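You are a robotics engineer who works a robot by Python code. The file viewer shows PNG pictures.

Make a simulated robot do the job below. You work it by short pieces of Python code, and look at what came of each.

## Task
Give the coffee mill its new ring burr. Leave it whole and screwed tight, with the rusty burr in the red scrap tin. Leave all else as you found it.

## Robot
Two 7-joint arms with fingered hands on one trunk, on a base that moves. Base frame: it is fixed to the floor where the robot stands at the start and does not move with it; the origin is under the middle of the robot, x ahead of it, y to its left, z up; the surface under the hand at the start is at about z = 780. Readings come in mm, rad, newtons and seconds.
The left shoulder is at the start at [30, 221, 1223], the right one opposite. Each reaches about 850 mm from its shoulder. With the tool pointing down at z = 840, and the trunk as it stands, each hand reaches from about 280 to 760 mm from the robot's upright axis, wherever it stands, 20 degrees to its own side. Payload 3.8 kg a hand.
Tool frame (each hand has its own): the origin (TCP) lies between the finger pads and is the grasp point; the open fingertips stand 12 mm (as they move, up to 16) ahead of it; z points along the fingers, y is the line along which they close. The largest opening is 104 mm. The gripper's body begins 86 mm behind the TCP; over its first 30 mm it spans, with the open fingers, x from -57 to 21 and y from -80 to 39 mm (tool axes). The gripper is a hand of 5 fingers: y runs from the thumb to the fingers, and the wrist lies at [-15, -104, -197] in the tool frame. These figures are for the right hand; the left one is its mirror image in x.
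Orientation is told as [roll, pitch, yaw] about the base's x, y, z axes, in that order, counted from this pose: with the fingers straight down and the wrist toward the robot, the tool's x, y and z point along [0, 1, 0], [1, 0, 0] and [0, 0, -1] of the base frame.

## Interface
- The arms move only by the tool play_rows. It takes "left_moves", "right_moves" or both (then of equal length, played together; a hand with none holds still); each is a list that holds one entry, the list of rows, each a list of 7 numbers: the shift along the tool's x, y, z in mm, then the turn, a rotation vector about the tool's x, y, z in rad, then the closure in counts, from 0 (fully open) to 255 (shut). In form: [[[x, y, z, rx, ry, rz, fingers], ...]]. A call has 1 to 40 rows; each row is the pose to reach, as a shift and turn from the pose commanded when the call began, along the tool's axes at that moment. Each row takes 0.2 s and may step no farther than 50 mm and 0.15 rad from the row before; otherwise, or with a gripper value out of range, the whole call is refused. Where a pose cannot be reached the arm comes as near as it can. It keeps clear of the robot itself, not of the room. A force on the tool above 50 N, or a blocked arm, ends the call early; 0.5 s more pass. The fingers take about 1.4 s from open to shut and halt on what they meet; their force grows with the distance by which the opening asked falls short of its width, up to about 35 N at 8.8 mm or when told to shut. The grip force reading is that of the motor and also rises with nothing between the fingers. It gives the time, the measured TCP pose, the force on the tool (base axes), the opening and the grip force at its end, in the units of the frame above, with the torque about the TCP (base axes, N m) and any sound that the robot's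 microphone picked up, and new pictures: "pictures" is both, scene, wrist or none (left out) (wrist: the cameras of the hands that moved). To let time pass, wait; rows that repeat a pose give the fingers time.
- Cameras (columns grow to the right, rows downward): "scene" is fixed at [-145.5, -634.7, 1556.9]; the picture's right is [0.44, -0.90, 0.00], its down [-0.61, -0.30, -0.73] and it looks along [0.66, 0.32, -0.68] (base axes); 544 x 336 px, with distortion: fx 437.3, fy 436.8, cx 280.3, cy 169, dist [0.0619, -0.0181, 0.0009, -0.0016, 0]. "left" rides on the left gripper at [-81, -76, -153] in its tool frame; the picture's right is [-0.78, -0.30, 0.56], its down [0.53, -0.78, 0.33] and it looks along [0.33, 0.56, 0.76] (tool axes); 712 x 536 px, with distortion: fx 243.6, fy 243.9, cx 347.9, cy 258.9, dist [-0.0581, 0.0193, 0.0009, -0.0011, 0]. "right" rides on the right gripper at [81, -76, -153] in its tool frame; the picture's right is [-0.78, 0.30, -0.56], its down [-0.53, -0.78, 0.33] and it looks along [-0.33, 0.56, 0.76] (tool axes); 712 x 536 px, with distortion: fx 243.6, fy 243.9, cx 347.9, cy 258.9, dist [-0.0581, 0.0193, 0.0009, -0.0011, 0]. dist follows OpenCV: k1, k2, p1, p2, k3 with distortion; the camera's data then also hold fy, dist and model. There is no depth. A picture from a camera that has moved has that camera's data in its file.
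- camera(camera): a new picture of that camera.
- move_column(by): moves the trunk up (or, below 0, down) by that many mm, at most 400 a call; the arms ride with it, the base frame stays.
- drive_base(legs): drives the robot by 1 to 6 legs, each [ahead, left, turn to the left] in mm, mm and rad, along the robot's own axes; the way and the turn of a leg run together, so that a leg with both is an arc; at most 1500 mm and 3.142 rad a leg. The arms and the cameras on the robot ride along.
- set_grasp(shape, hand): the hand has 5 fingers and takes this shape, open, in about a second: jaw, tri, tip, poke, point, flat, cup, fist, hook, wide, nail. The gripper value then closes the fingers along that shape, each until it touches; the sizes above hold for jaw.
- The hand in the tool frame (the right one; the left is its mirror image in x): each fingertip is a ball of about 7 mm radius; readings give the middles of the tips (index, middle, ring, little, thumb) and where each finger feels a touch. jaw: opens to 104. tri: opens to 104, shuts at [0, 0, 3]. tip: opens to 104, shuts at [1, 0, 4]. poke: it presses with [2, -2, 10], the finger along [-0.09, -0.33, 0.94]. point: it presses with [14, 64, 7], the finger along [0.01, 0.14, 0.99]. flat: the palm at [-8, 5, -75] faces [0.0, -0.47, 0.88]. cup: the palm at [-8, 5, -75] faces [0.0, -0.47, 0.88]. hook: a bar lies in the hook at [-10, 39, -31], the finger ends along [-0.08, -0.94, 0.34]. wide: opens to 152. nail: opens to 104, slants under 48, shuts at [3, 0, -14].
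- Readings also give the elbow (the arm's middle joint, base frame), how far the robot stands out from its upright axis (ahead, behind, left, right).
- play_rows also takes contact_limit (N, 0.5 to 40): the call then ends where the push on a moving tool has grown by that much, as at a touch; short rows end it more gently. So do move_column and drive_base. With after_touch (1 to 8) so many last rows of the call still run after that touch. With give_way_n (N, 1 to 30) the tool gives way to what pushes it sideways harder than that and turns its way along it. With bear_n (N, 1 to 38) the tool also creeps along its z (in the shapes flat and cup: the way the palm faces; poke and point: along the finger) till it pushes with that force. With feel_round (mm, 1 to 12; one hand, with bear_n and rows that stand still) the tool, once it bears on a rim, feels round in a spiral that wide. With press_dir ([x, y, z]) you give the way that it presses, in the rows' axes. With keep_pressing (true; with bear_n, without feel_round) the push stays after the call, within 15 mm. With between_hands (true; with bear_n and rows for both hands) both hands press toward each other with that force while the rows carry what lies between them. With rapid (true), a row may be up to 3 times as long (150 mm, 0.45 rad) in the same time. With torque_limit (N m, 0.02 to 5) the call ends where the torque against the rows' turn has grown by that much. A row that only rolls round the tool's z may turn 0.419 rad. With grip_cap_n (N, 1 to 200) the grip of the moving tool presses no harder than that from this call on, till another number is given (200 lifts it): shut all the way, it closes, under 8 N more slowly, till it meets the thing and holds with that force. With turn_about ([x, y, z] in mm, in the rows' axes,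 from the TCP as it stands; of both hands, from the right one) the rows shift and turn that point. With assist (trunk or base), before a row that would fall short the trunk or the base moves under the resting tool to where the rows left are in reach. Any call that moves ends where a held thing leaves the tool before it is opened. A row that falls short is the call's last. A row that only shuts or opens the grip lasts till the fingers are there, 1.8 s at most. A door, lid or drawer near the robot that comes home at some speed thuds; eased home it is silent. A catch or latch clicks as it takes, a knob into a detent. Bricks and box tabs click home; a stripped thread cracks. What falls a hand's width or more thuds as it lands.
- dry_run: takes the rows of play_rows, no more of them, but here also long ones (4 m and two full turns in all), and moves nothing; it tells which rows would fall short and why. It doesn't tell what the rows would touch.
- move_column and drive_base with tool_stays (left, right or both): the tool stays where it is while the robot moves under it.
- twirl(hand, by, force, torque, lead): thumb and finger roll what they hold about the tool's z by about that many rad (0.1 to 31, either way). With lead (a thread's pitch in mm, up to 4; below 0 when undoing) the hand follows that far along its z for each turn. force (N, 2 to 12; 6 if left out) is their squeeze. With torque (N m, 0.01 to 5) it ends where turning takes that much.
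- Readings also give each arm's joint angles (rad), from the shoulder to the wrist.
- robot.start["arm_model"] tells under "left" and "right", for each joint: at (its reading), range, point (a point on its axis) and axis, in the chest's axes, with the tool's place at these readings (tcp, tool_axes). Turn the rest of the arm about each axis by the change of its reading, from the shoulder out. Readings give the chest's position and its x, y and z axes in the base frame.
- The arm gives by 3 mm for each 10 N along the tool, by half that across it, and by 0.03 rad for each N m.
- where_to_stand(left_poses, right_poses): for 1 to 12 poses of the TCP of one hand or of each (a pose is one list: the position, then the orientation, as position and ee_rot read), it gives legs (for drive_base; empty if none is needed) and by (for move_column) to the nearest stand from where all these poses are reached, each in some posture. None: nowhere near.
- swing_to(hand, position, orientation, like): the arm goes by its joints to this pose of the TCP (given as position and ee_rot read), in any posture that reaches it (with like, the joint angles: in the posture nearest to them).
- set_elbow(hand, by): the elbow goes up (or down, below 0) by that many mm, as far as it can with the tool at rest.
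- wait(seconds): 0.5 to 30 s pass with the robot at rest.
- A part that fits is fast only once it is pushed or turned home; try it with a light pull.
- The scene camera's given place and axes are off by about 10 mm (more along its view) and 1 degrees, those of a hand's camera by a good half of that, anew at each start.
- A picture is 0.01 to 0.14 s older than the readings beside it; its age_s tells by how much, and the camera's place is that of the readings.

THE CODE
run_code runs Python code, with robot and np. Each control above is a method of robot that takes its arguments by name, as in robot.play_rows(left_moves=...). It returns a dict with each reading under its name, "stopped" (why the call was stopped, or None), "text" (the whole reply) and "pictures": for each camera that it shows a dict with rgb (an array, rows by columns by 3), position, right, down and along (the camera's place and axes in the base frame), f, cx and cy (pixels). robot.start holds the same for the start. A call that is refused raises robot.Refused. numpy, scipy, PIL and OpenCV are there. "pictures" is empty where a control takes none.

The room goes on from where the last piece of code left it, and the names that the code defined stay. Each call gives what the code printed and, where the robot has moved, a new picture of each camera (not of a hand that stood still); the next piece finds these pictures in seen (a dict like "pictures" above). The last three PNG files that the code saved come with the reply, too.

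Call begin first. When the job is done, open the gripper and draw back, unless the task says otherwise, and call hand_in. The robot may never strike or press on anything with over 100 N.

Request:
begin()

```text
The code runs in /workdir/runs/start0.
time_s: 0.0
left_position: [355.5, 321.8, 989.8]
left_ee_rot: [0.0, 0.0, 0.001]
left_ft_force: [0.3, -0.7, -0.9]
left_moment: [0.0, -0.03, 0.0]
left_finger_gap: 103.7
left_grip_force: 0.0
left_shape: jaw
left_fingertips: [[-4.8, 57.5, 2.8], [9.7, 58.4, 4.1], [28.4, 60.3, 0.3], [42.8, 56.5, -19.0], [0.2, -58.6, 2.5]]
left_joint angles: [-0.209, 0.618, 0.456, 2.508, 0.73, -1.634, 0.257]
left_elbow: [-8.7, 402.9, 994.7]
right_position: [590.3, -89.3, 1000.8]
right_ee_rot: [0.001, 0.0, -0.001]
right_ft_force: [0.5, 0.0, 0.0]
right_moment: [-0.01, -0.02, -0.04]
right_finger_gap: 103.6
right_grip_force: 0.0
right_shape: jaw
right_fingertips: [[6.2, 57.4, 2.9], [-11.4, 58.7, 3.8], [-27.2, 59.4, 0.7], [-43.2, 56.9, -18.8], [-0.8, -58.5, 2.7]]
right_joint angles: [1.208, 0.531, -1.084, 1.62, 0.686, -1.435, 0.915]
right_elbow: [274.0, -347.4, 1125.8]
trunk travel left (down, up): [-297.0, 159.0]
robot x, y, heading: [1.2, 0.9, 0.005]
stands out: [666.0, 333.0, 475.0, 424.0]
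chest position: [-8.9, -0.9, 1225.8]
chest axes: [[0.9977, 0.0, -0.0683], [0.0, 1.0, -0.0001], [0.0683, 0.0001, 0.9977]]
at 0 s; pictures: scene, right, left
```

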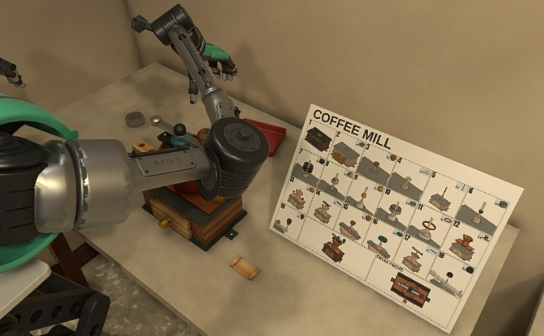

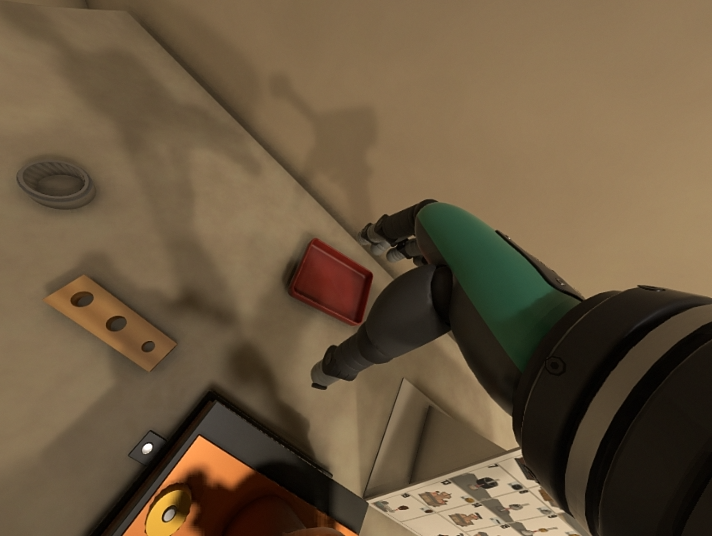

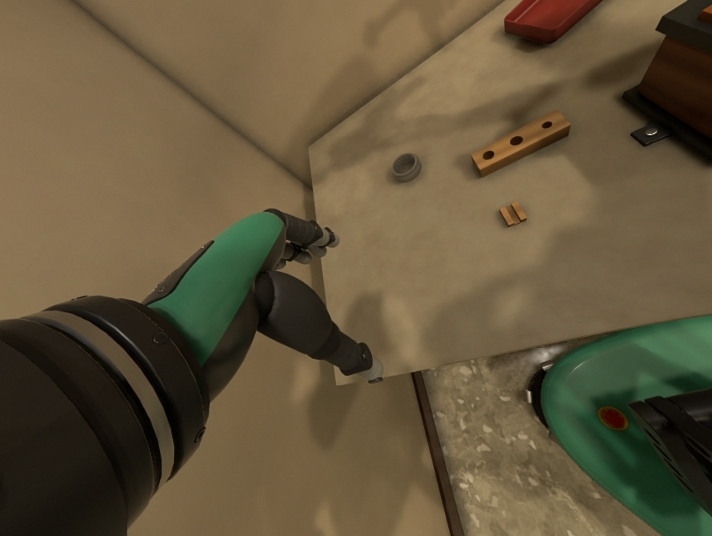

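```python
from PIL import Image
import cv2, json
print(robot.start.keys())
P=robot.start['pictures']
for k,v in P.items():
    print(k,{kk:(vv if kk!='rgb' else vv.shape) for kk,vv in v.items()})
def up(img,box=None,s=3,name='a.png'):
    im=Image.fromarray(np.asarray(img).astype(np.uint8))
    if box: im=im.crop(box)
    im=im.resize((int(im.width*s),int(im.height*s)),Image.LANCZOS)
    im.save(name)
up(P['scene']['rgb'],(260,95,530,336),5,'a.png')
up(P['scene']['rgb'],(100,70,300,290),5,'b.png')
print(robot.start['arm_model'])
```

```text
dict_keys(['stopped', 'text', 'time_s', 'left_position', 'left_ee_rot', 'left_ft_force', 'left_moment', 'left_finger_gap', 'left_grip_force', 'left_shape', 'left_fingertips', 'left_joint angles', 'left_elbow', 'right_position', 'right_ee_rot', 'right_ft_force', 'right_moment', 'right_finger_gap', 'right_grip_force', 'right_shape', 'right_fingertips', 'right_joint angles', 'right_elbow', 'trunk travel left (down, up)', 'robot x, y, heading', 'stands out', 'chest position', 'chest axes', 'pictures', 'arm_model'])
scene {'position': array([-145.5, -634.7, 1556.9]), 'right': array([ 0.4358, -0.9001,  0.    ]), 'down': array([-0.6113, -0.296 , -0.734 ]), 'along': array([ 0.6606,  0.3198, -0.6792]), 'f': 437.3, 'cx': 280.3, 'cy': 169.0, 'fy': 436.8, 'dist': array([ 0.0619, -0.0181,  0.0009, -0.0016,  0.    ]), 'model': 'radial', 'age_s': 0.092, 'rgb': (336, 544, 3)}
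right {'position': array([ 513.9,   -6.1, 1152.9]), 'right': array([ 0.2957, -0.7757,  0.5576]), 'down': array([-0.7773, -0.5346, -0.3314]), 'along': array([ 0.5553, -0.3354, -0.7611]), 'f': 243.6, 'cx': 347.9, 'cy': 258.9, 'fy': 243.9, 'dist': array([-0.0581,  0.0193,  0.0009, -0.0011,  0.    ]), 'model': 'radial', 'age_s': 0.099, 'rgb': (536, 712, 3)}
left {'position': array([ 279.1,  240.4, 1142.5]), 'right': array([-0.296 , -0.7763, -0.5567]), 'down': array([-0.7771,  0.5346, -0.3322]), 'along': array([ 0.5554,  0.3342, -0.7614]), 'f': 243.6, 'cx': 347.9, 'cy': 258.9, 'fy': 243.9, 'dist': array([-0.0581,  0.0193,  0.0009, -0.0011,  0.    ]), 'model': 'radial', 'age_s': 0.088, 'rgb': (536, 712, 3)}
{'left': {'at': [-0.20944, 0.6175, 0.45623, 2.50786, 0.7292, -1.63415, 0.25726], 'range': [[-1.15192, 2.96706], [-0.40143, 2.56563], [-2.56563, 2.56563], [0.03491, 2.51327], [-2.86234, 2.86234], [-2.00713, 2.00713], [-3.00197, 3.00197]], 'point': [[39.8, 152.0, 0.3], [39.8, 221.0, 0.3], [24.9, 271.8, -69.6], [17.8, 400.8, -230.8], [109.3, 392.8, -171.9], [262.7, 336.2, -20.2], [298.7, 336.2, -61.8]], 'axis': [[0.0, -1.0, -0.0001], [0.9782, 0.0, -0.2078], [0.1694, -0.579, 0.7975], [0.3229, -0.7319, -0.6], [-0.6879, 0.2539, -0.6799], [-0.1922, -0.9671, -0.1666], [-0.655, 0.0, 0.7557]], 'slides': [False, False, False, False, False, False, False], 'tcp': [380.4, 321.2, -209.9], 'tool_axes': [[0.0, 1.0, 0.0], [0.9977, 0.0, 0.0683], [0.0683, 0.0, -0.9977]]}, 'right': {'at': [1.20742, 0.53093, -1.0835, 1.61914, 0.68609, -1.43536, 0.91525], 'range': [[-1.15192, 2.96706], [-0.40143, 2.56563], [-2.56563, 2.56563], [0.03491, 2.51327], [-2.86234, 2.86234], [-2.00713, 2.00713], [-3.00197, 3.00197]], 'point': [[39.8, -152.1, 0.2], [39.8, -221.2, 0.2], [110.4, -265.5, -26.6], [292.5, -346.5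, -81.0], [374.3, -277.9, -58.9], [495.8, -102.7, 6.5], [531.8, -102.7, -35.0]], 'axis': [[0.0, -1.0, -0.0001], [-0.3552, 0.0, -0.9348], [0.8061, -0.5063, -0.3064], [0.0923, -0.4038, 0.9102], [0.545, 0.7855, 0.2932], [0.5993, -0.6095, 0.519], [0.6546, -0.0001, -0.756]], 'slides': [False, False, False, False, False, False, False], 'tcp': [613.4, -87.7, -183.2], 'tool_axes': [[0.0, 1.0, -0.0001], [0.9977, 0.0001, 0.0678], [0.0678, -0.0001, -0.9977]]}}
at 0 s; pictures: a.png, b.png
```

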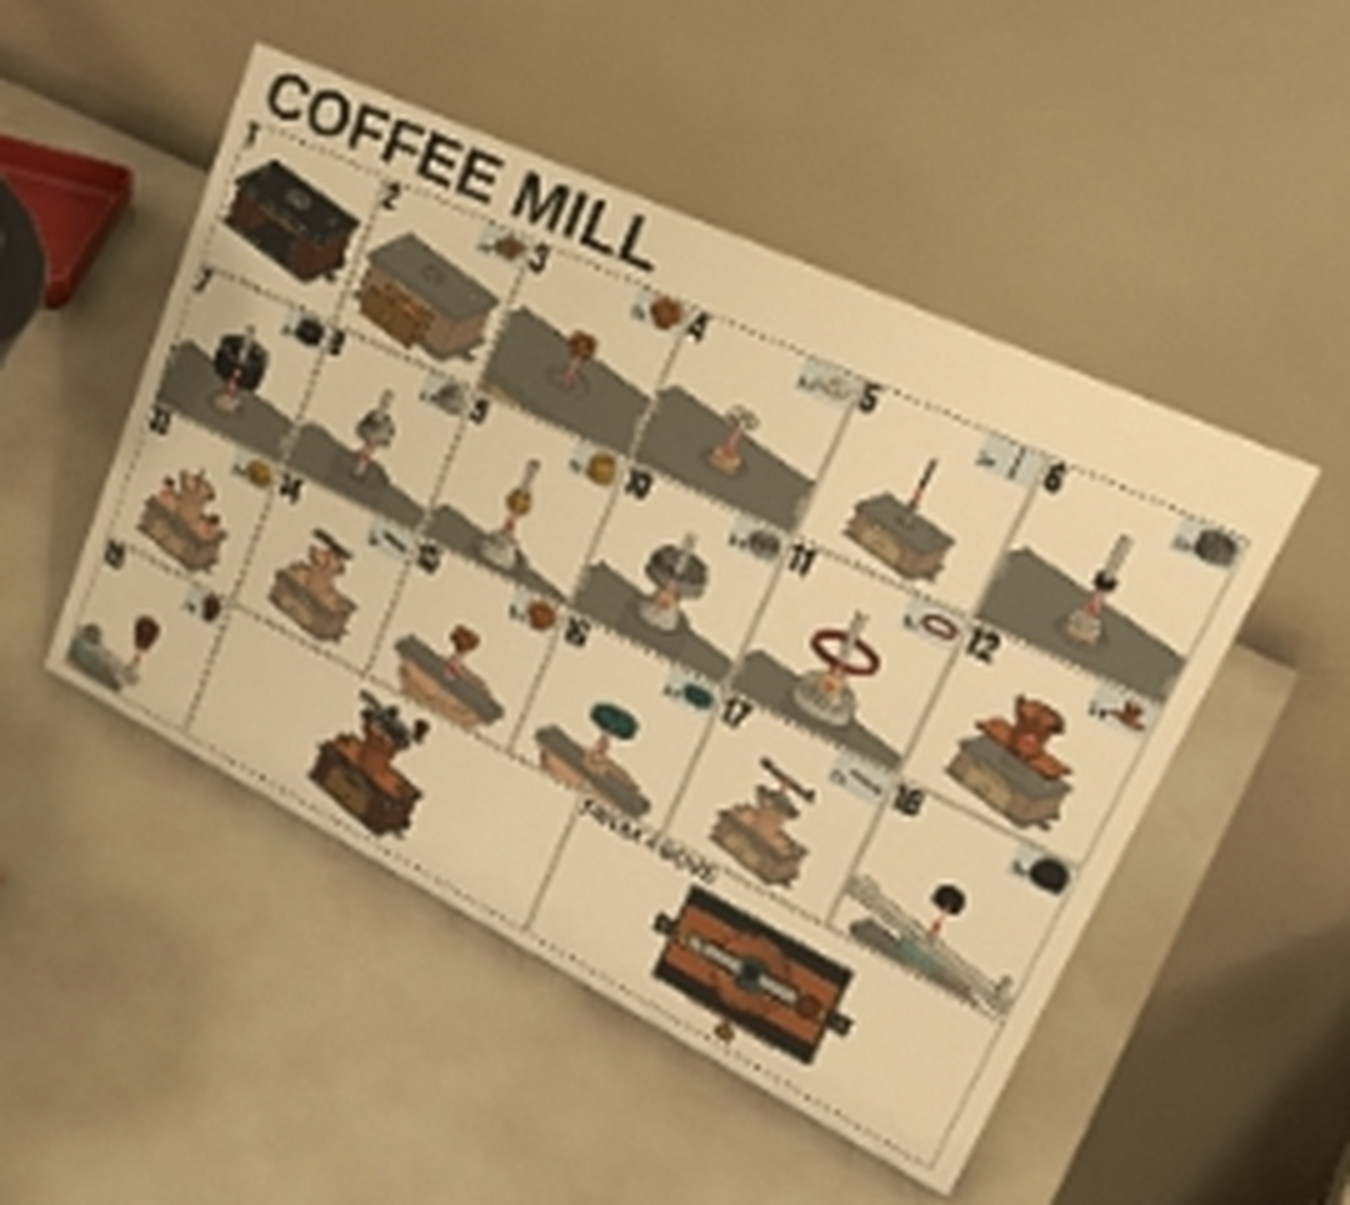

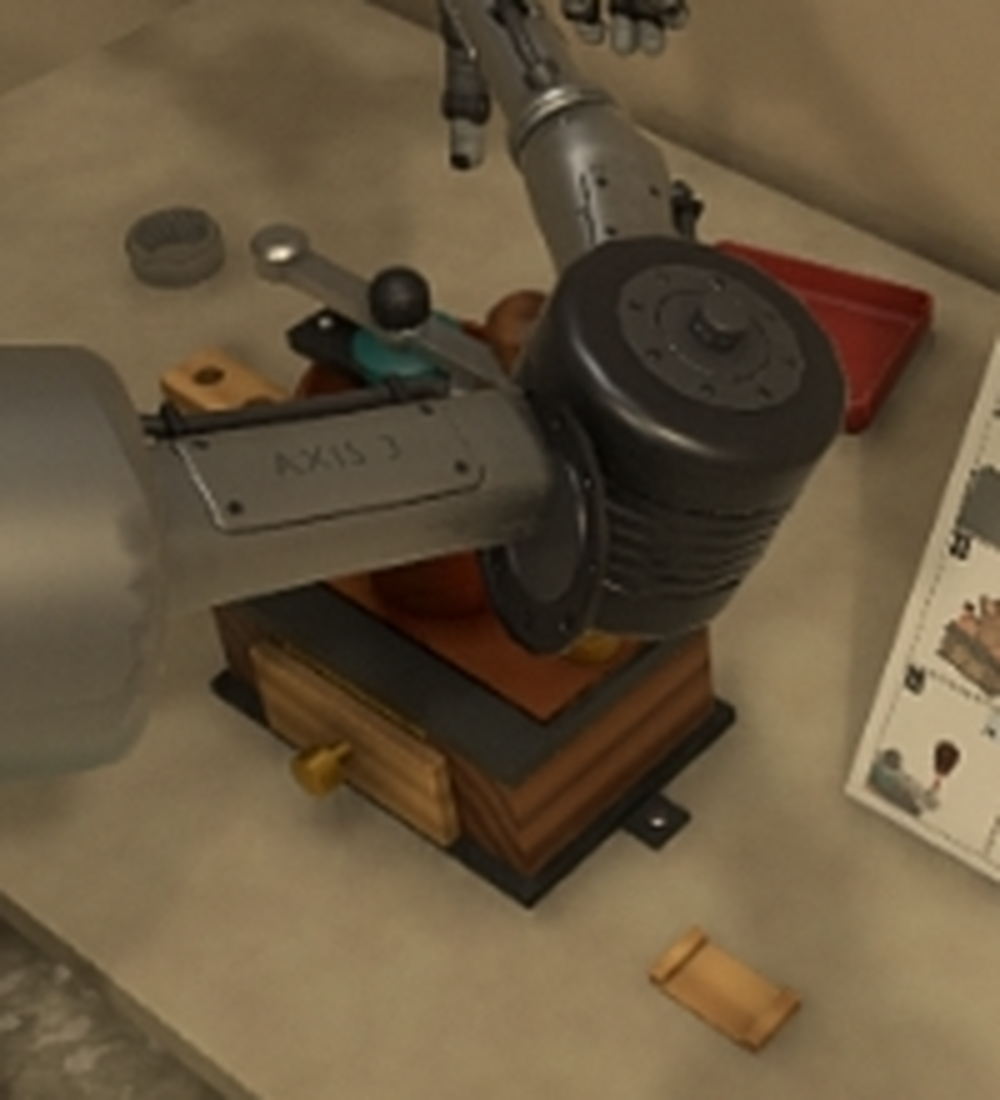

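```python
from scipy.spatial.transform import Rotation as Rot
R0=np.array([[0,1,0],[1,0,0],[0,0,-1]],float).T
def rpy2R(r): return Rot.from_euler('xyz',r).as_matrix()@R0
def R2rpy(R): return Rot.from_matrix(R@R0.T).as_euler('xyz')
def Kof(c): return np.array([[c['f'],0,c['cx']],[0,c.get('fy',c['f']),c['cy']],[0,0,1]])
def Rc(c):
    M=np.array([c['right'],c['down'],c['along']]).T
    u,s,vt=np.linalg.svd(M); return u@vt
def ray(c,uv):
    p=cv2.undistortPointsIter(np.array(uv,float).reshape(-1,1,2),Kof(c),np.array(c['dist']),None,None,(cv2.TERM_CRITERIA_COUNT|cv2.TERM_CRITERIA_EPS,50,1e-9)).reshape(-1,2)
    d=np.c_[p,np.ones(len(p))]@Rc(c).T
    d/=np.linalg.norm(d,axis=1)[:,None]
    return d[0] if np.ndim(uv)==1 else d
def onz(c,uv,z):
    d=ray(c,uv); o=np.array(c['position'])
    t=(z-o[2])/d[...,2]
    return o+d*np.asarray(t)[...,None]
def proj(c,X):
    X=np.array(X,float); one=X.ndim==1
    Y=(X.reshape(-1,3)-c['position'])@Rc(c)
    p,_=cv2.projectPoints(Y,np.zeros(3),np.zeros(3),Kof(c),np.array(c['dist']))
    p=p.reshape(-1,2)
    return p[0] if one else p
def tri(obs):
    A=np.zeros((3,3));b=np.zeros(3)
    for c,uv in obs:
        d=ray(c,uv);M=np.eye(3)-np.outer(d,d);A+=M;b+=M@np.array(c['position'])
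    X=np.linalg.solve(A,b)
    return X,[np.round(proj(c,X)-np.array(uv),1) for c,uv in obs]
np.set_printoptions(precision=2,suppress=True,linewidth=160)
S,Rr,L=P['scene'],P['right'],P['left']
print('burr',tri([(S,(135,119)),(Rr,(56,183)),(L,(406,167))]))
print('screw tab',tri([(Rr,(147,448)),(L,(652,132))]))
for n,uv in dict(tab2=(231.5,234.5),millFR=(206,251),millBR=(247,213),millFL=(143,207),rest=(245,268),sheetBL=(269,228),sheetBR=(450,333),tblc=(155,63),tblc2=(519,229),edge=(150,290)).items():
    print(n,onz(S,uv,780))
for n,uv in dict(burr=(406,167),blkA=(488,156),blkB=(517,141),blkC=(547,125),small=(513,214),tin=(545,15),corner=(309,146),corner2=(335,385),edge=(700,315)).items():
    print(n,onz(L,uv,780))
for n,uv in dict(burr=(56,183),tin=(330,282),sheet=(367,500),sheetback=(404,378)).items():
    print(n,onz(Rr,uv,780))
```

```text
burr (array([631.6 , 215.2 , 783.09]), [array([ 1.8, -3.2]), array([-2.6,  1.4]), array([2. , 4.1])])
screw tab (array([437.92, -27.77, 786.37]), [array([-0.7, -4.4]), array([ 6.5, -1.3])])
tab2 [ 367.31 -264.74  780.  ]
millFR [ 304.47 -238.15  780.  ]
millBR [ 438.46 -264.85  780.  ]
millFL [348.51 -33.43 780.  ]
rest [ 302.97 -335.55  780.  ]
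sheetBL [ 420.52 -332.09  780.  ]
sheetBR [ 346.19 -744.14  780.  ]
tblc [912.05 364.85 780.  ]
tblc2 [ 665.6  -838.54  780.  ]
edge [ 176.55 -190.02  780.  ]
burr [646.92 213.35 780.  ]
blkA [553.93 103.44 780.  ]
blkB [545.62  60.69 780.  ]
blkC [538.47  19.87 780.  ]
small [444.75 137.54 780.  ]
tin [ 737.16 -122.32  780.  ]
corner [959.91 387.16 780.  ]
corner2 [344.79 502.83 780.  ]
edge [263.56  88.12 780.  ]
burr [635.49 216.96 780.  ]
tin [ 719.64 -153.32  780.  ]
sheet [ 436.68 -341.29  780.  ]
sheetback [ 626.13 -373.05  780.  ]
at 0 s; pictures: none, as the robot has not moved
```

```python
last=dict(robot.start)
LOG=[]
def upd(r):
    global last
    for k,v in r.items():
        if k!='pictures': last[k]=v
    return r
def pose(h): return np.array(last[h+'_position'],float), rpy2R(last[h+'_ee_rot'])
GR={'left':0,'right':0}
def st(h,r=None):
    r=r or last
    print(h,'pos',np.array(r[h+'_position']),'rot',np.round(r[h+'_ee_rot'],3).tolist(),'F',r[h+'_ft_force'],'M',r[h+'_moment'],'gap',r[h+'_finger_gap'],'gf',r[h+'_grip_force'],'stop:',r.get('stopped'))
def mkrows(p0,Ra,p1,Rb,g,step=40,astep=0.12,n=None):
    d=Ra.T@(np.array(p1,float)-p0); rv=Rot.from_matrix(Ra.T@Rb).as_rotvec()
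    if n is None: n=int(max(1,np.ceil(np.linalg.norm(d)/step),np.ceil(np.linalg.norm(rv)/astep)))
    return [[*(d*(i+1)/n).tolist(),*(rv*(i+1)/n).tolist(),int(g)] for i in range(n)]
def play(h,rows,**kw):
    r=robot.play_rows(**{h+'_moves':[rows]},**kw); upd(r); GR[h]=rows[-1][6]; LOG.append(r['text']); return r
def extra(r):
    keys=('time_s','left_','right_','trunk travel','robot x','stands out','chest')
    ls=[l for l in r['text'].split('\n') if not l.startswith(keys)]
    if ls: print('  |',' / '.join(ls))
def goto(h,p=None,R=None,g=None,step=40,astep=0.12,quiet=False,**kw):
    p0,Ra=pose(h)
    if p is None:p=p0
    if R is None:R=Ra
    if np.ndim(R)==1:R=rpy2R(R)
    if g is None:g=GR[h]
    rows=mkrows(p0,Ra,p,R,g,step,astep)
    if len(rows)>40: rows=mkrows(p0,Ra,p,R,g,n=40)
    r=play(h,rows,**kw)
    if not quiet: st(h); extra(r)
    return r
def dry(h,p,R,g=0):
    p0,Ra=pose(h)
    if np.ndim(R)==1:R=rpy2R(R)
    rows=mkrows(p0,Ra,p,R,g)
    r=robot.dry_run(**{h+'_moves':[rows]})
    print(r['text'])
    return r
def cam(n):
    r=robot.camera(camera=n); return r['pictures'][n]
r=goto('right',[560,-60,1120],[0,0,0])
print(r['text'])
```

```text
right pos [ 559.9  -57.8 1119.9] rot [-0.001, 0.002, -0.001] F [0.5, 0.1, -0.4] M [0.02, 0.02, 0.0] gap 103.5 gf 0.1 stop: None
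  | right joints allow a turn about the tool's z of: [1.745, -2.269]
time_s: 1.3
left_position: [355.4, 322.1, 989.4]
left_ee_rot: [0.0, 0.0, 0.001]
left_ft_force: [0.8, 0.1, -0.3]
left_moment: [0.0, -0.03, -0.01]
left_finger_gap: 103.7
left_grip_force: 0.1
left_shape: jaw
left_fingertips: [[-4.8, 57.5, 2.8], [9.7, 58.4, 4.1], [28.4, 60.3, 0.3], [42.8, 56.5, -19.0], [0.2, -58.6, 2.5]]
left_joint angles: [-0.209, 0.618, 0.456, 2.506, 0.73, -1.634, 0.257]
left_elbow: [-8.7, 402.9, 994.7]
right_position: [559.9, -57.8, 1119.9]
right_ee_rot: [-0.001, 0.002, -0.001]
right_ft_force: [0.5, 0.1, -0.4]
right_moment: [0.02, 0.02, 0.0]
right_finger_gap: 103.5
right_grip_force: 0.1
right_shape: jaw
right_fingertips: [[6.2, 57.4, 2.9], [-11.4, 58.7, 3.8], [-27.2, 59.4, 0.7], [-43.2, 56.9, -18.8], [-0.8, -58.5, 2.7]]
right_joint angles: [1.398, 0.445, -1.002, 1.672, 0.801, -1.702, 0.939]
right_elbow: [299.8, -324.6, 1171.8]
right joints allow a turn about the tool's z of: [1.745, -2.269]
trunk travel left (down, up): [-297.0, 159.0]
robot x, y, heading: [1.2, 0.9, 0.005]
stands out: [635.0, 333.0, 475.0, 400.0]
chest position: [-9.2, -0.7, 1225.7]
chest axes: [[0.9977, 0.0, -0.0682], [0.0, 1.0, -0.0003], [0.0682, 0.0003, 0.9977]]
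at 1 s; pictures: scene, right
```

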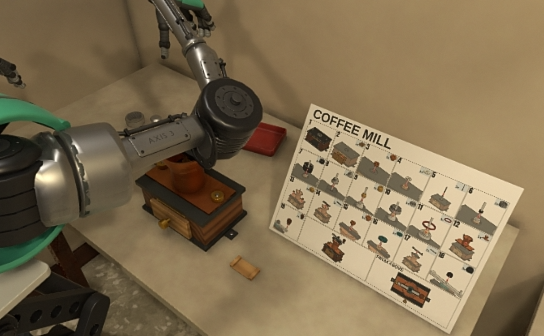

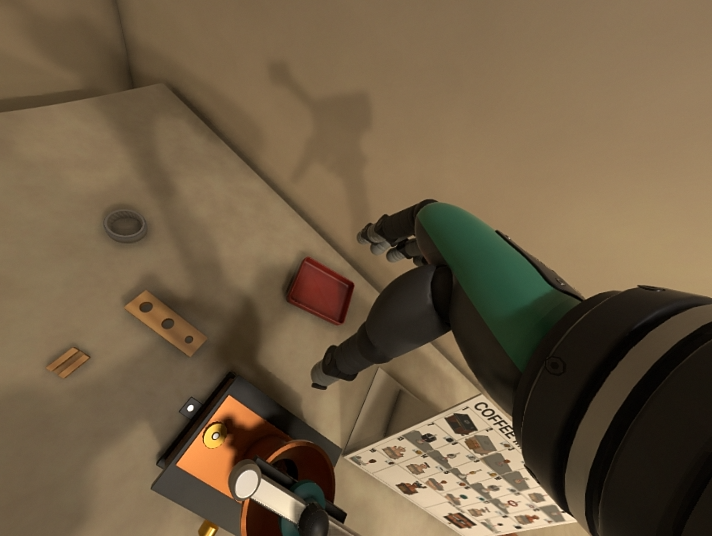

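```python
V={}
V['r1']=seen['right']
print('cap',tri([(S,(180,129.5)),(V['r1'],(314,521))]))
print('crankend',tri([(S,(156,120)),(V['r1'],(246,479))]))
print('nutL',tri([(P['right'],(169,515)),(V['r1'],(215,436))]))
print('burr',tri([(P['right'],(56,183)),(V['r1'],(125,224))]))
print('sheet TL',tri([(S,(311,103.5)),(V['r1'],(478,394))]))
print('sheet BL',tri([(S,(269,228)),(V['r1'],(345,456))]))
up(seen['right']['rgb'],(130,350,430,536),4,'a.png')
```

```text
cap (array([ 404.37, -147.48, 1013.74]), [array([ 1.9, -0.8]), array([-4. ,  3.8])])
crankend (array([ 418.83,  -74.84, 1003.68]), [array([ 1.9, -0.5]), array([-4.7,  3.5])])
nutL (array([427.75, -60.47, 895.44]), [array([-0.2, -0.1]), array([0.1, 0. ])])
burr (array([634.78, 213.08, 786.78]), [array([ 1.1, -0.9]), array([-0.7,  0.7])])
sheet TL (array([ 579.3 , -358.68, 1036.  ]), [array([ 1.3, -2.1]), array([-2.9,  1.8])])
sheet BL (array([ 432.05, -334.22,  776.13]), [array([ 3.1, -2.1]), array([-3.7,  2.9])])
at 1 s; pictures: a.png
```

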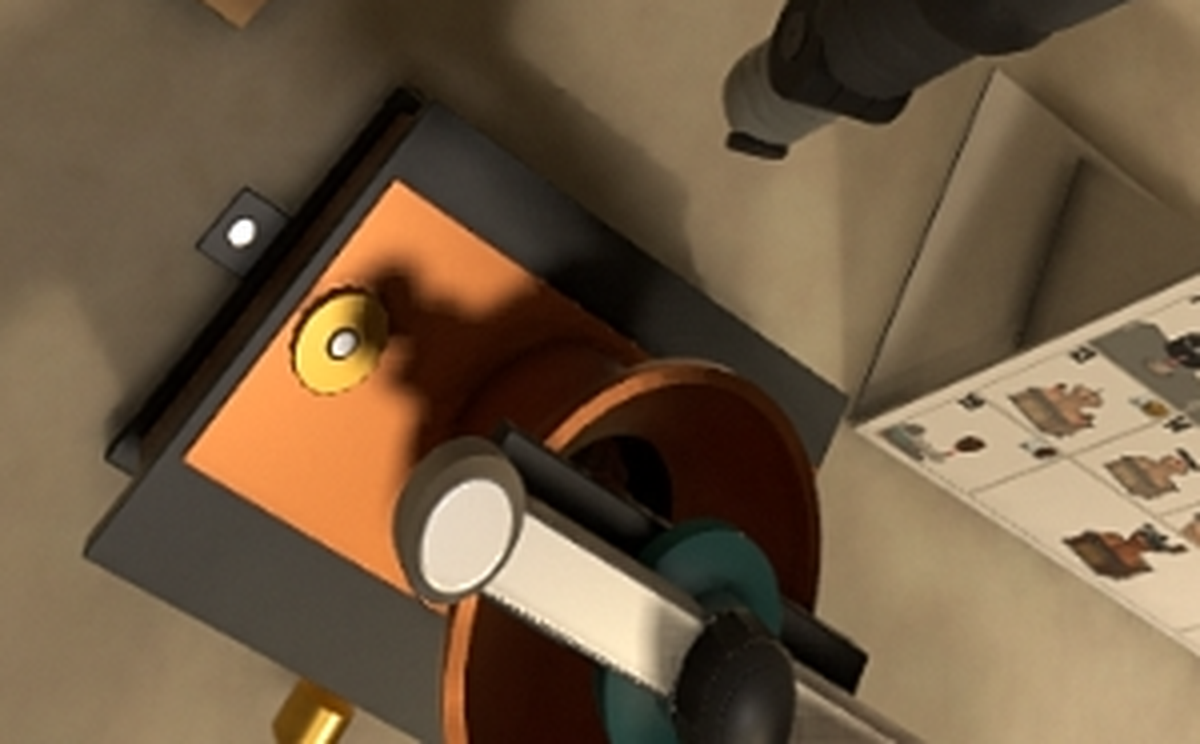

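```python
goto('right',[400,-300,1130],[0,0,0])
V['r2']=cam('right')
up(V['r2']['rgb'],None,2,'a.png')
dry('right',[330,-520,1000],[0,0,0])
```

```text
right pos [ 398.5 -300.8 1131.4] rot [0.001, 0.002, -0.001] F [-0.2, -0.4, -0.3] M [0.04, 0.04, 0.0] gap 103.5 gf 0.1 stop: None
  | right joints allow a turn about the tool's z of: [0.698, -3.491]
every row is in reach
right fingertips at the last pose, as now bent (base frame): [[390.0, -514.0, 996.0], [391.0, -531.0, 995.0], [392.0, -548.0, 999.0], [390.0, -563.0, 1018.0], [273.0, -521.0, 997.0]]
at 4 s; pictures: scene, right, a.png
```

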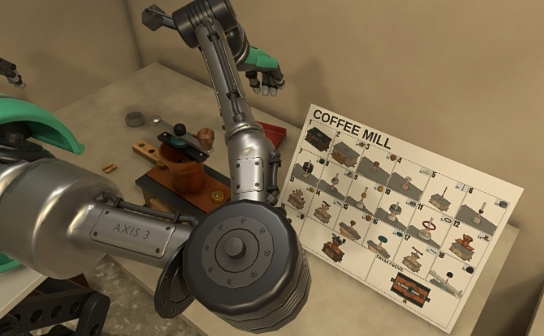

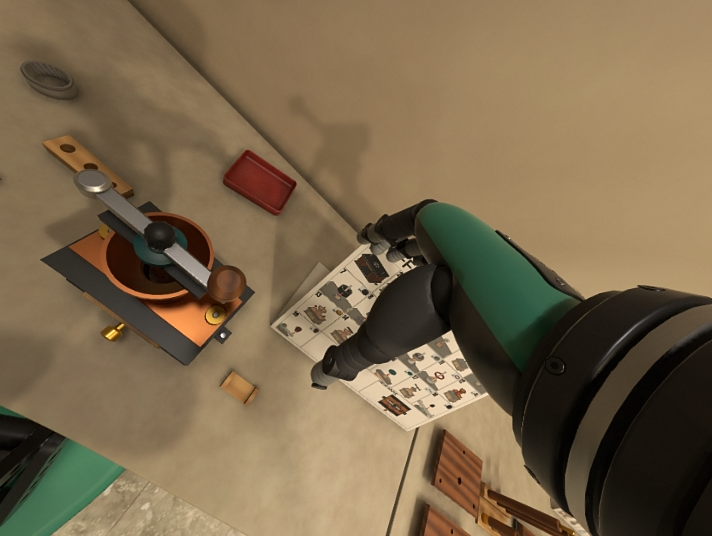

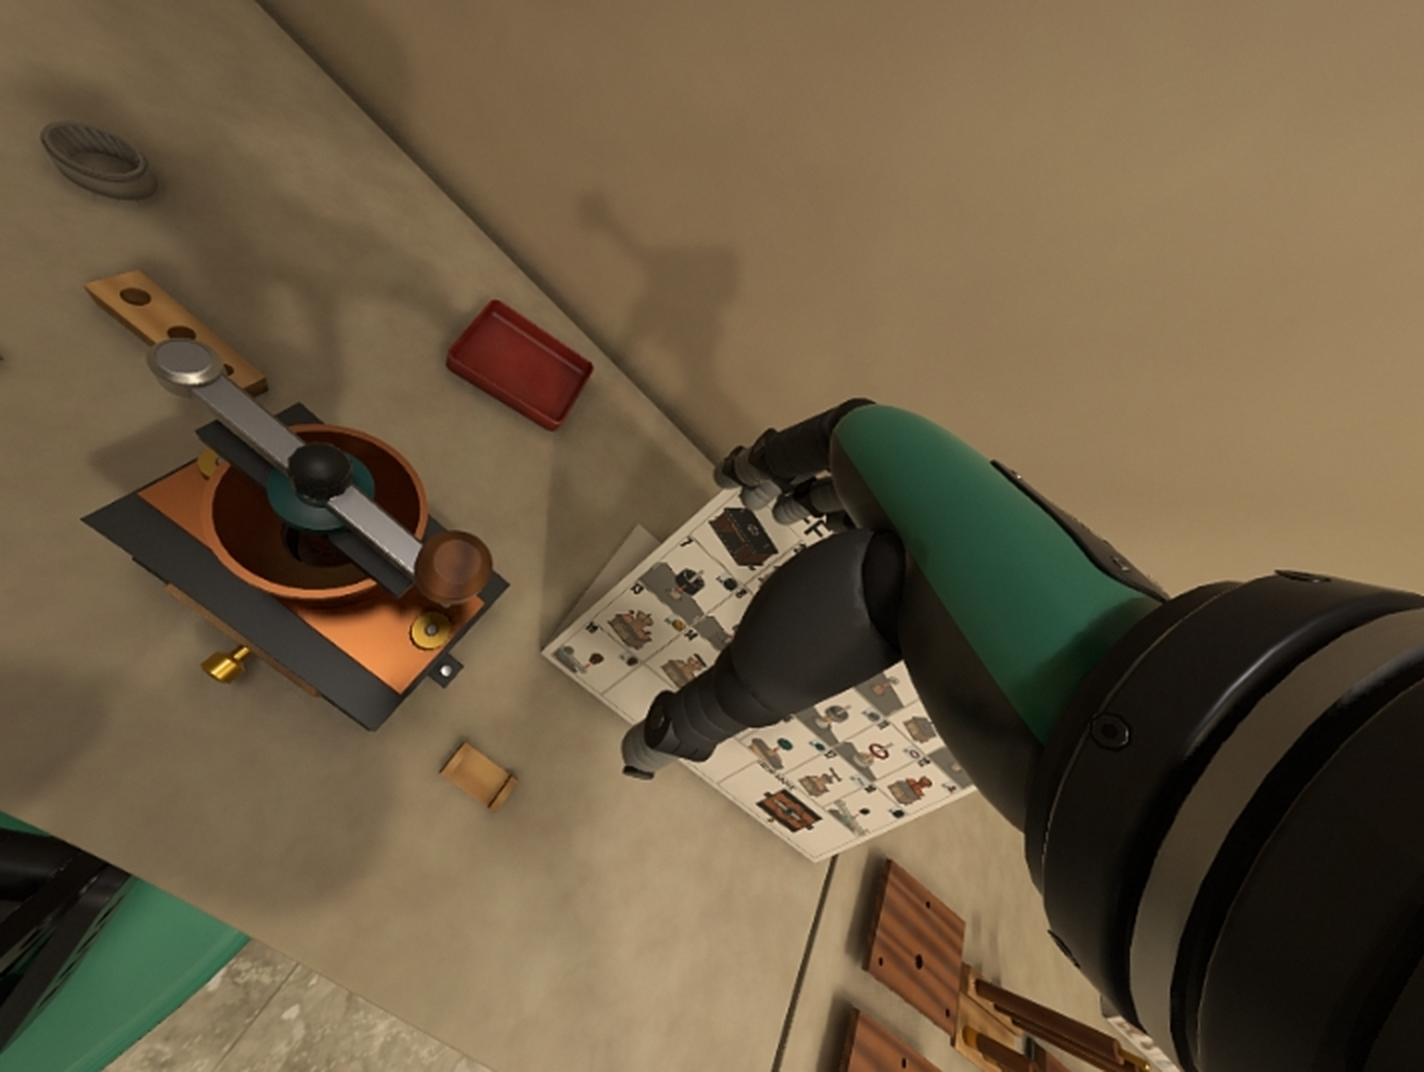

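```python
goto('right',[320,-560,1080],[0,0,-0.15])
goto('right',[320,-600,930],[0,0,-0.15])
V['s1']=cam('right')
print(tri([(P['right'],(367,500)),(V['r1'],(345,456)),(V['r2'],(271,327))]))
```

```text
right pos [ 322.1 -560.4 1078.9] rot [-0.005, -0.007, -0.148] F [-0.4, -0.5, -0.2] M [-0.02, -0.01, 0.0] gap 103.5 gf 0.1 stop: None
  | right joints allow a turn about the tool's z of: [3.491, -1.745]
right pos [ 317.9 -599.4  930. ] rot [0.002, 0.004, -0.145] F [0.4, -0.6, 0.3] M [0.02, -0.01, -0.01] gap 103.5 gf 0.0 stop: None
  | right joints allow a turn about the tool's z of: [0.0, -2.793]
(array([ 438.48, -333.07,  787.85]), [array([-0.6, -0.3]), array([0.1, 0.6]), array([ 0.4, -0.3])])
at 8 s; pictures: scene, right
```

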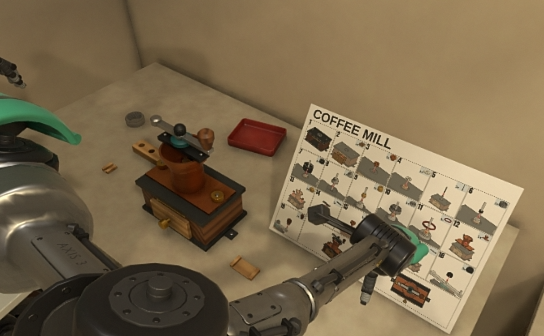

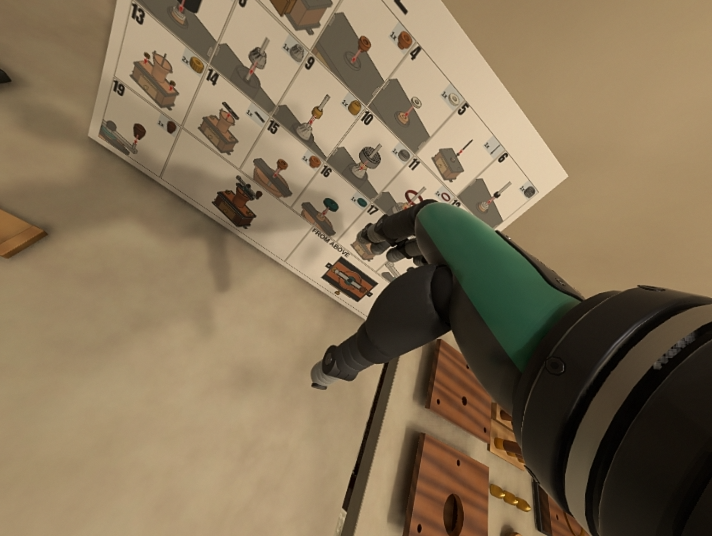

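```python
BL=tri([(P['right'],(367,500)),(V['r1'],(345,456)),(V['r2'],(271,327)),(V['s1'],(88,137))]);print(BL)
goto('right',[320,-700,900],[0,0,-0.15])
V['s2']=cam('right')
up(V['s2']['rgb'],(0,0,600,340),2.5,'a.png')
up(V['s1']['rgb'],(60,0,600,340),2.8,'b.png')
```

```text
(array([ 438.  , -333.64,  786.46]), [array([-0.9, -0.2]), array([-0.2,  0.8]), array([0.3, 0.1]), array([ 1.3, -1. ])])
right pos [ 322.1 -699.2  898.1] rot [0.01, 0.0, -0.153] F [0.5, 0.2, 0.5] M [0.02, 0.0, -0.02] gap 103.5 gf 0.0 stop: None
  | right joints allow a turn about the tool's z of: [0.175, -0.873]
at 9 s; pictures: scene, right, a.png, b.png
```

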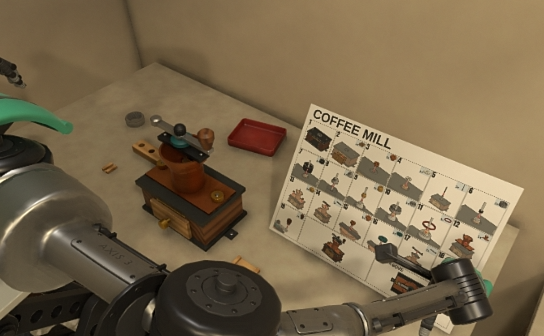

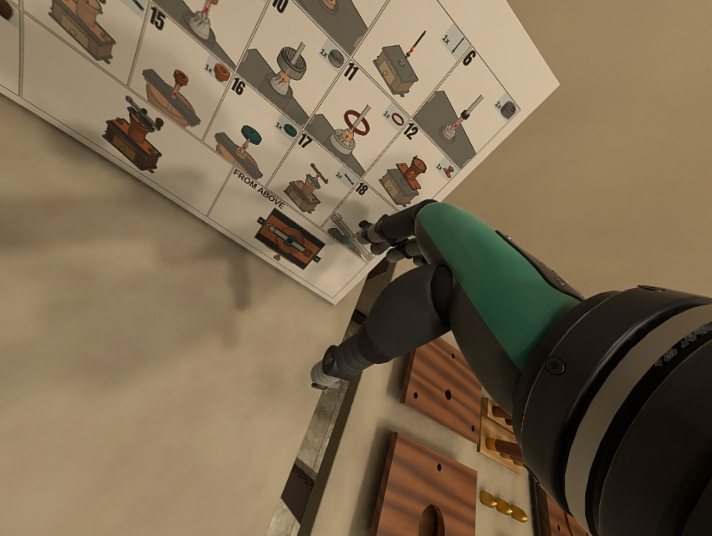

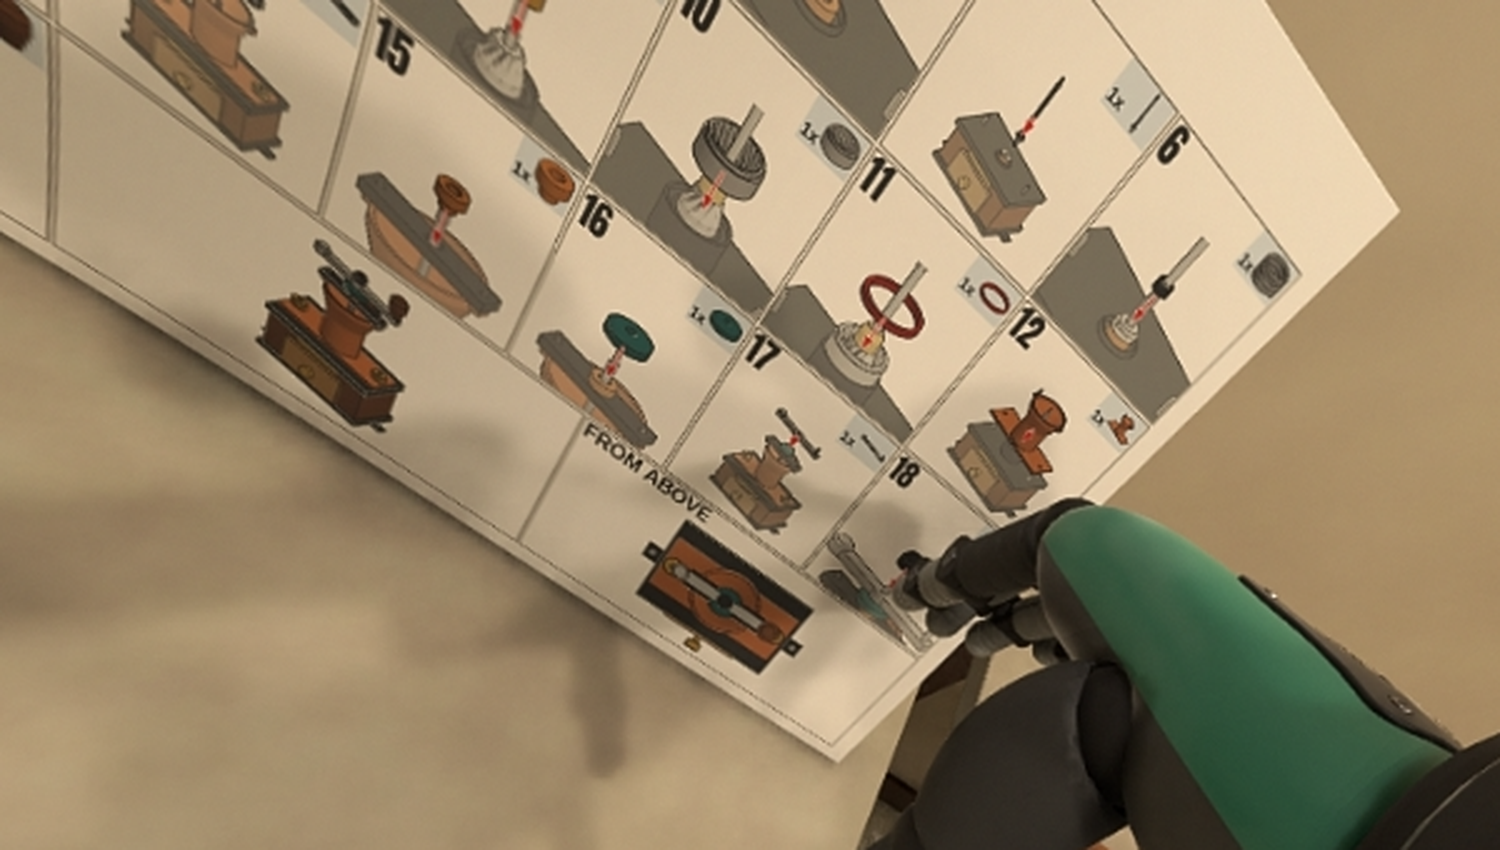

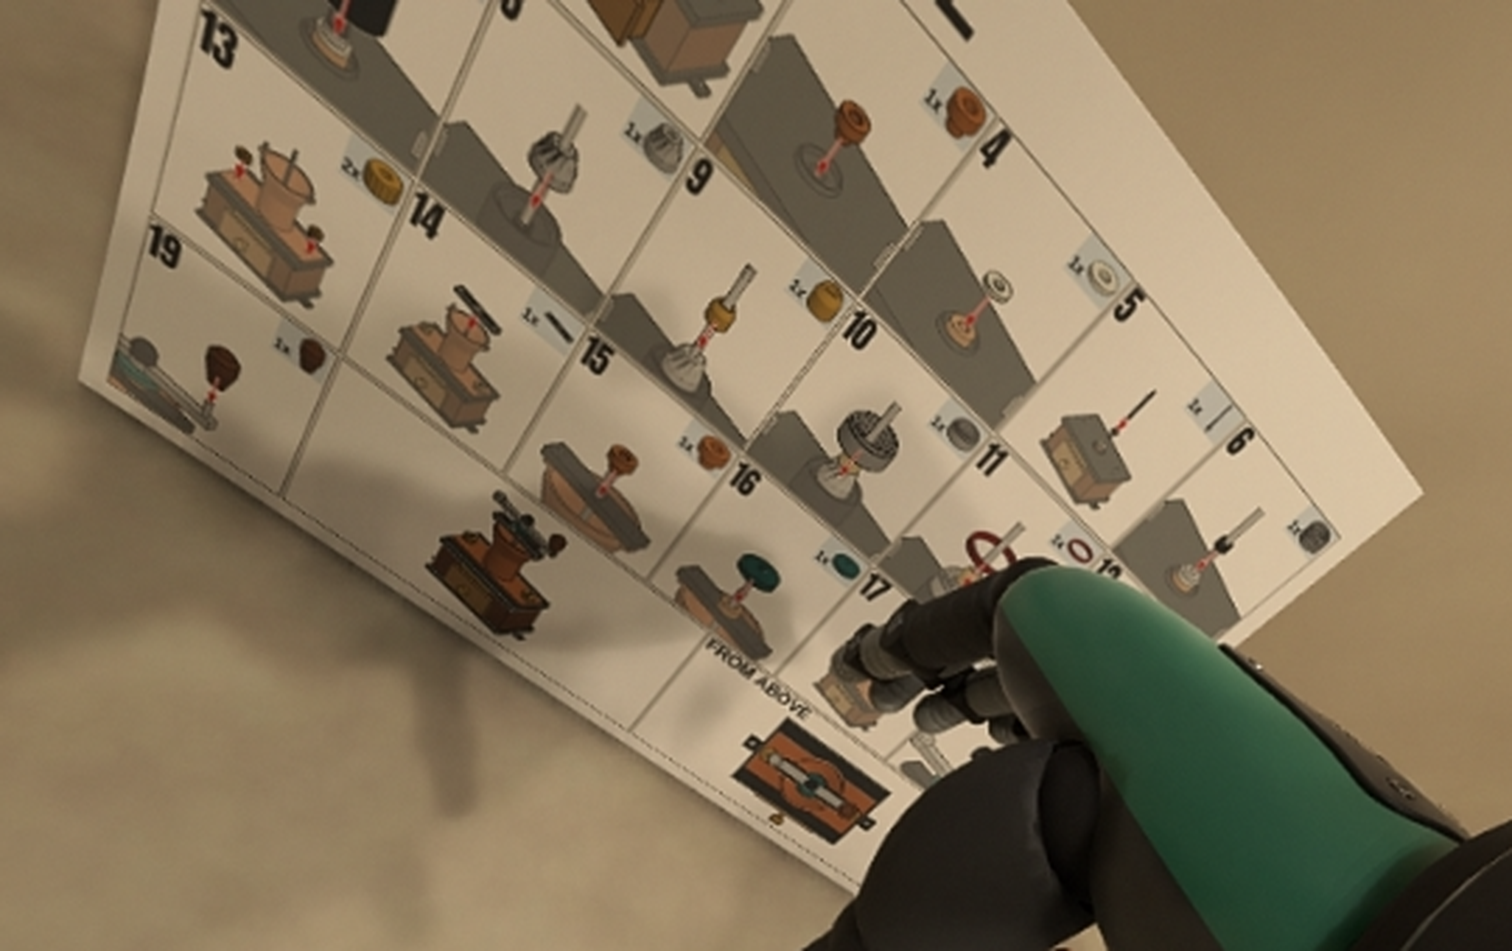

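```python
TR=tri([(V['s1'],(568,176)),(V['s2'],(560,84))]);print(TR)
BR=tri([(V['r2'],(407.5,430.5)),(V['s2'],(334.5,305))]);print(BR)
bl,tr,br=BL[0],TR[0],BR[0]
ex=(br-bl);W=np.linalg.norm(ex);ex/=W; ey=tr-br; ey-=ex*(ey@ex);Hh=np.linalg.norm(ey);ey/=Hh;print(W,Hh,ex,ey)
def rect(c,o,ex,ey,xr,yr,s):
    xs=np.arange(xr[0],xr[1],1/s);ys=np.arange(yr[1],yr[0],-1/s)
    X,Y=np.meshgrid(xs,ys)
    pts=np.array(o)+X[...,None]*ex+Y[...,None]*ey
    Yc=(pts.reshape(-1,3)-c['position'])@Rc(c)
    x=Yc[:,0]/Yc[:,2];y=Yc[:,1]/Yc[:,2];k1,k2,p1,p2,k3=c['dist'];r2=x*x+y*y
    f=1+k1*r2+k2*r2*r2
    u=c['f']*(x*f+2*p1*x*y+p2*(r2+2*x*x))+c['cx'];v=c['fy']*(y*f+p1*(r2+2*y*y)+2*p2*x*y)+c['cy']
    u[Yc[:,2]<=0]=-100
    return cv2.remap(np.ascontiguousarray(c['rgb']).astype(np.uint8),u.reshape(X.shape).astype(np.float32),v.reshape(X.shape).astype(np.float32),cv2.INTER_CUBIC)
Image.fromarray(rect(V['s2'],bl,ex,ey,(130,420),(0,220),5)).save('a.png')
Image.fromarray(rect(V['s1'],bl,ex,ey,(0,290),(0,220),5)).save('b.png')
```

```text
(array([ 500.08, -767.52, 1051.18]), [array([-0.4,  0.1]), array([ 0.6, -0.3])])
(array([ 361.27, -745.92,  786.69]), [array([-0.,  0.]), array([ 0., -0.])])
419.3524343623097 299.4578626133437 [-0.18 -0.98  0.  ] [ 0.46 -0.09  0.88]
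at 9 s; pictures: a.png, b.png
```

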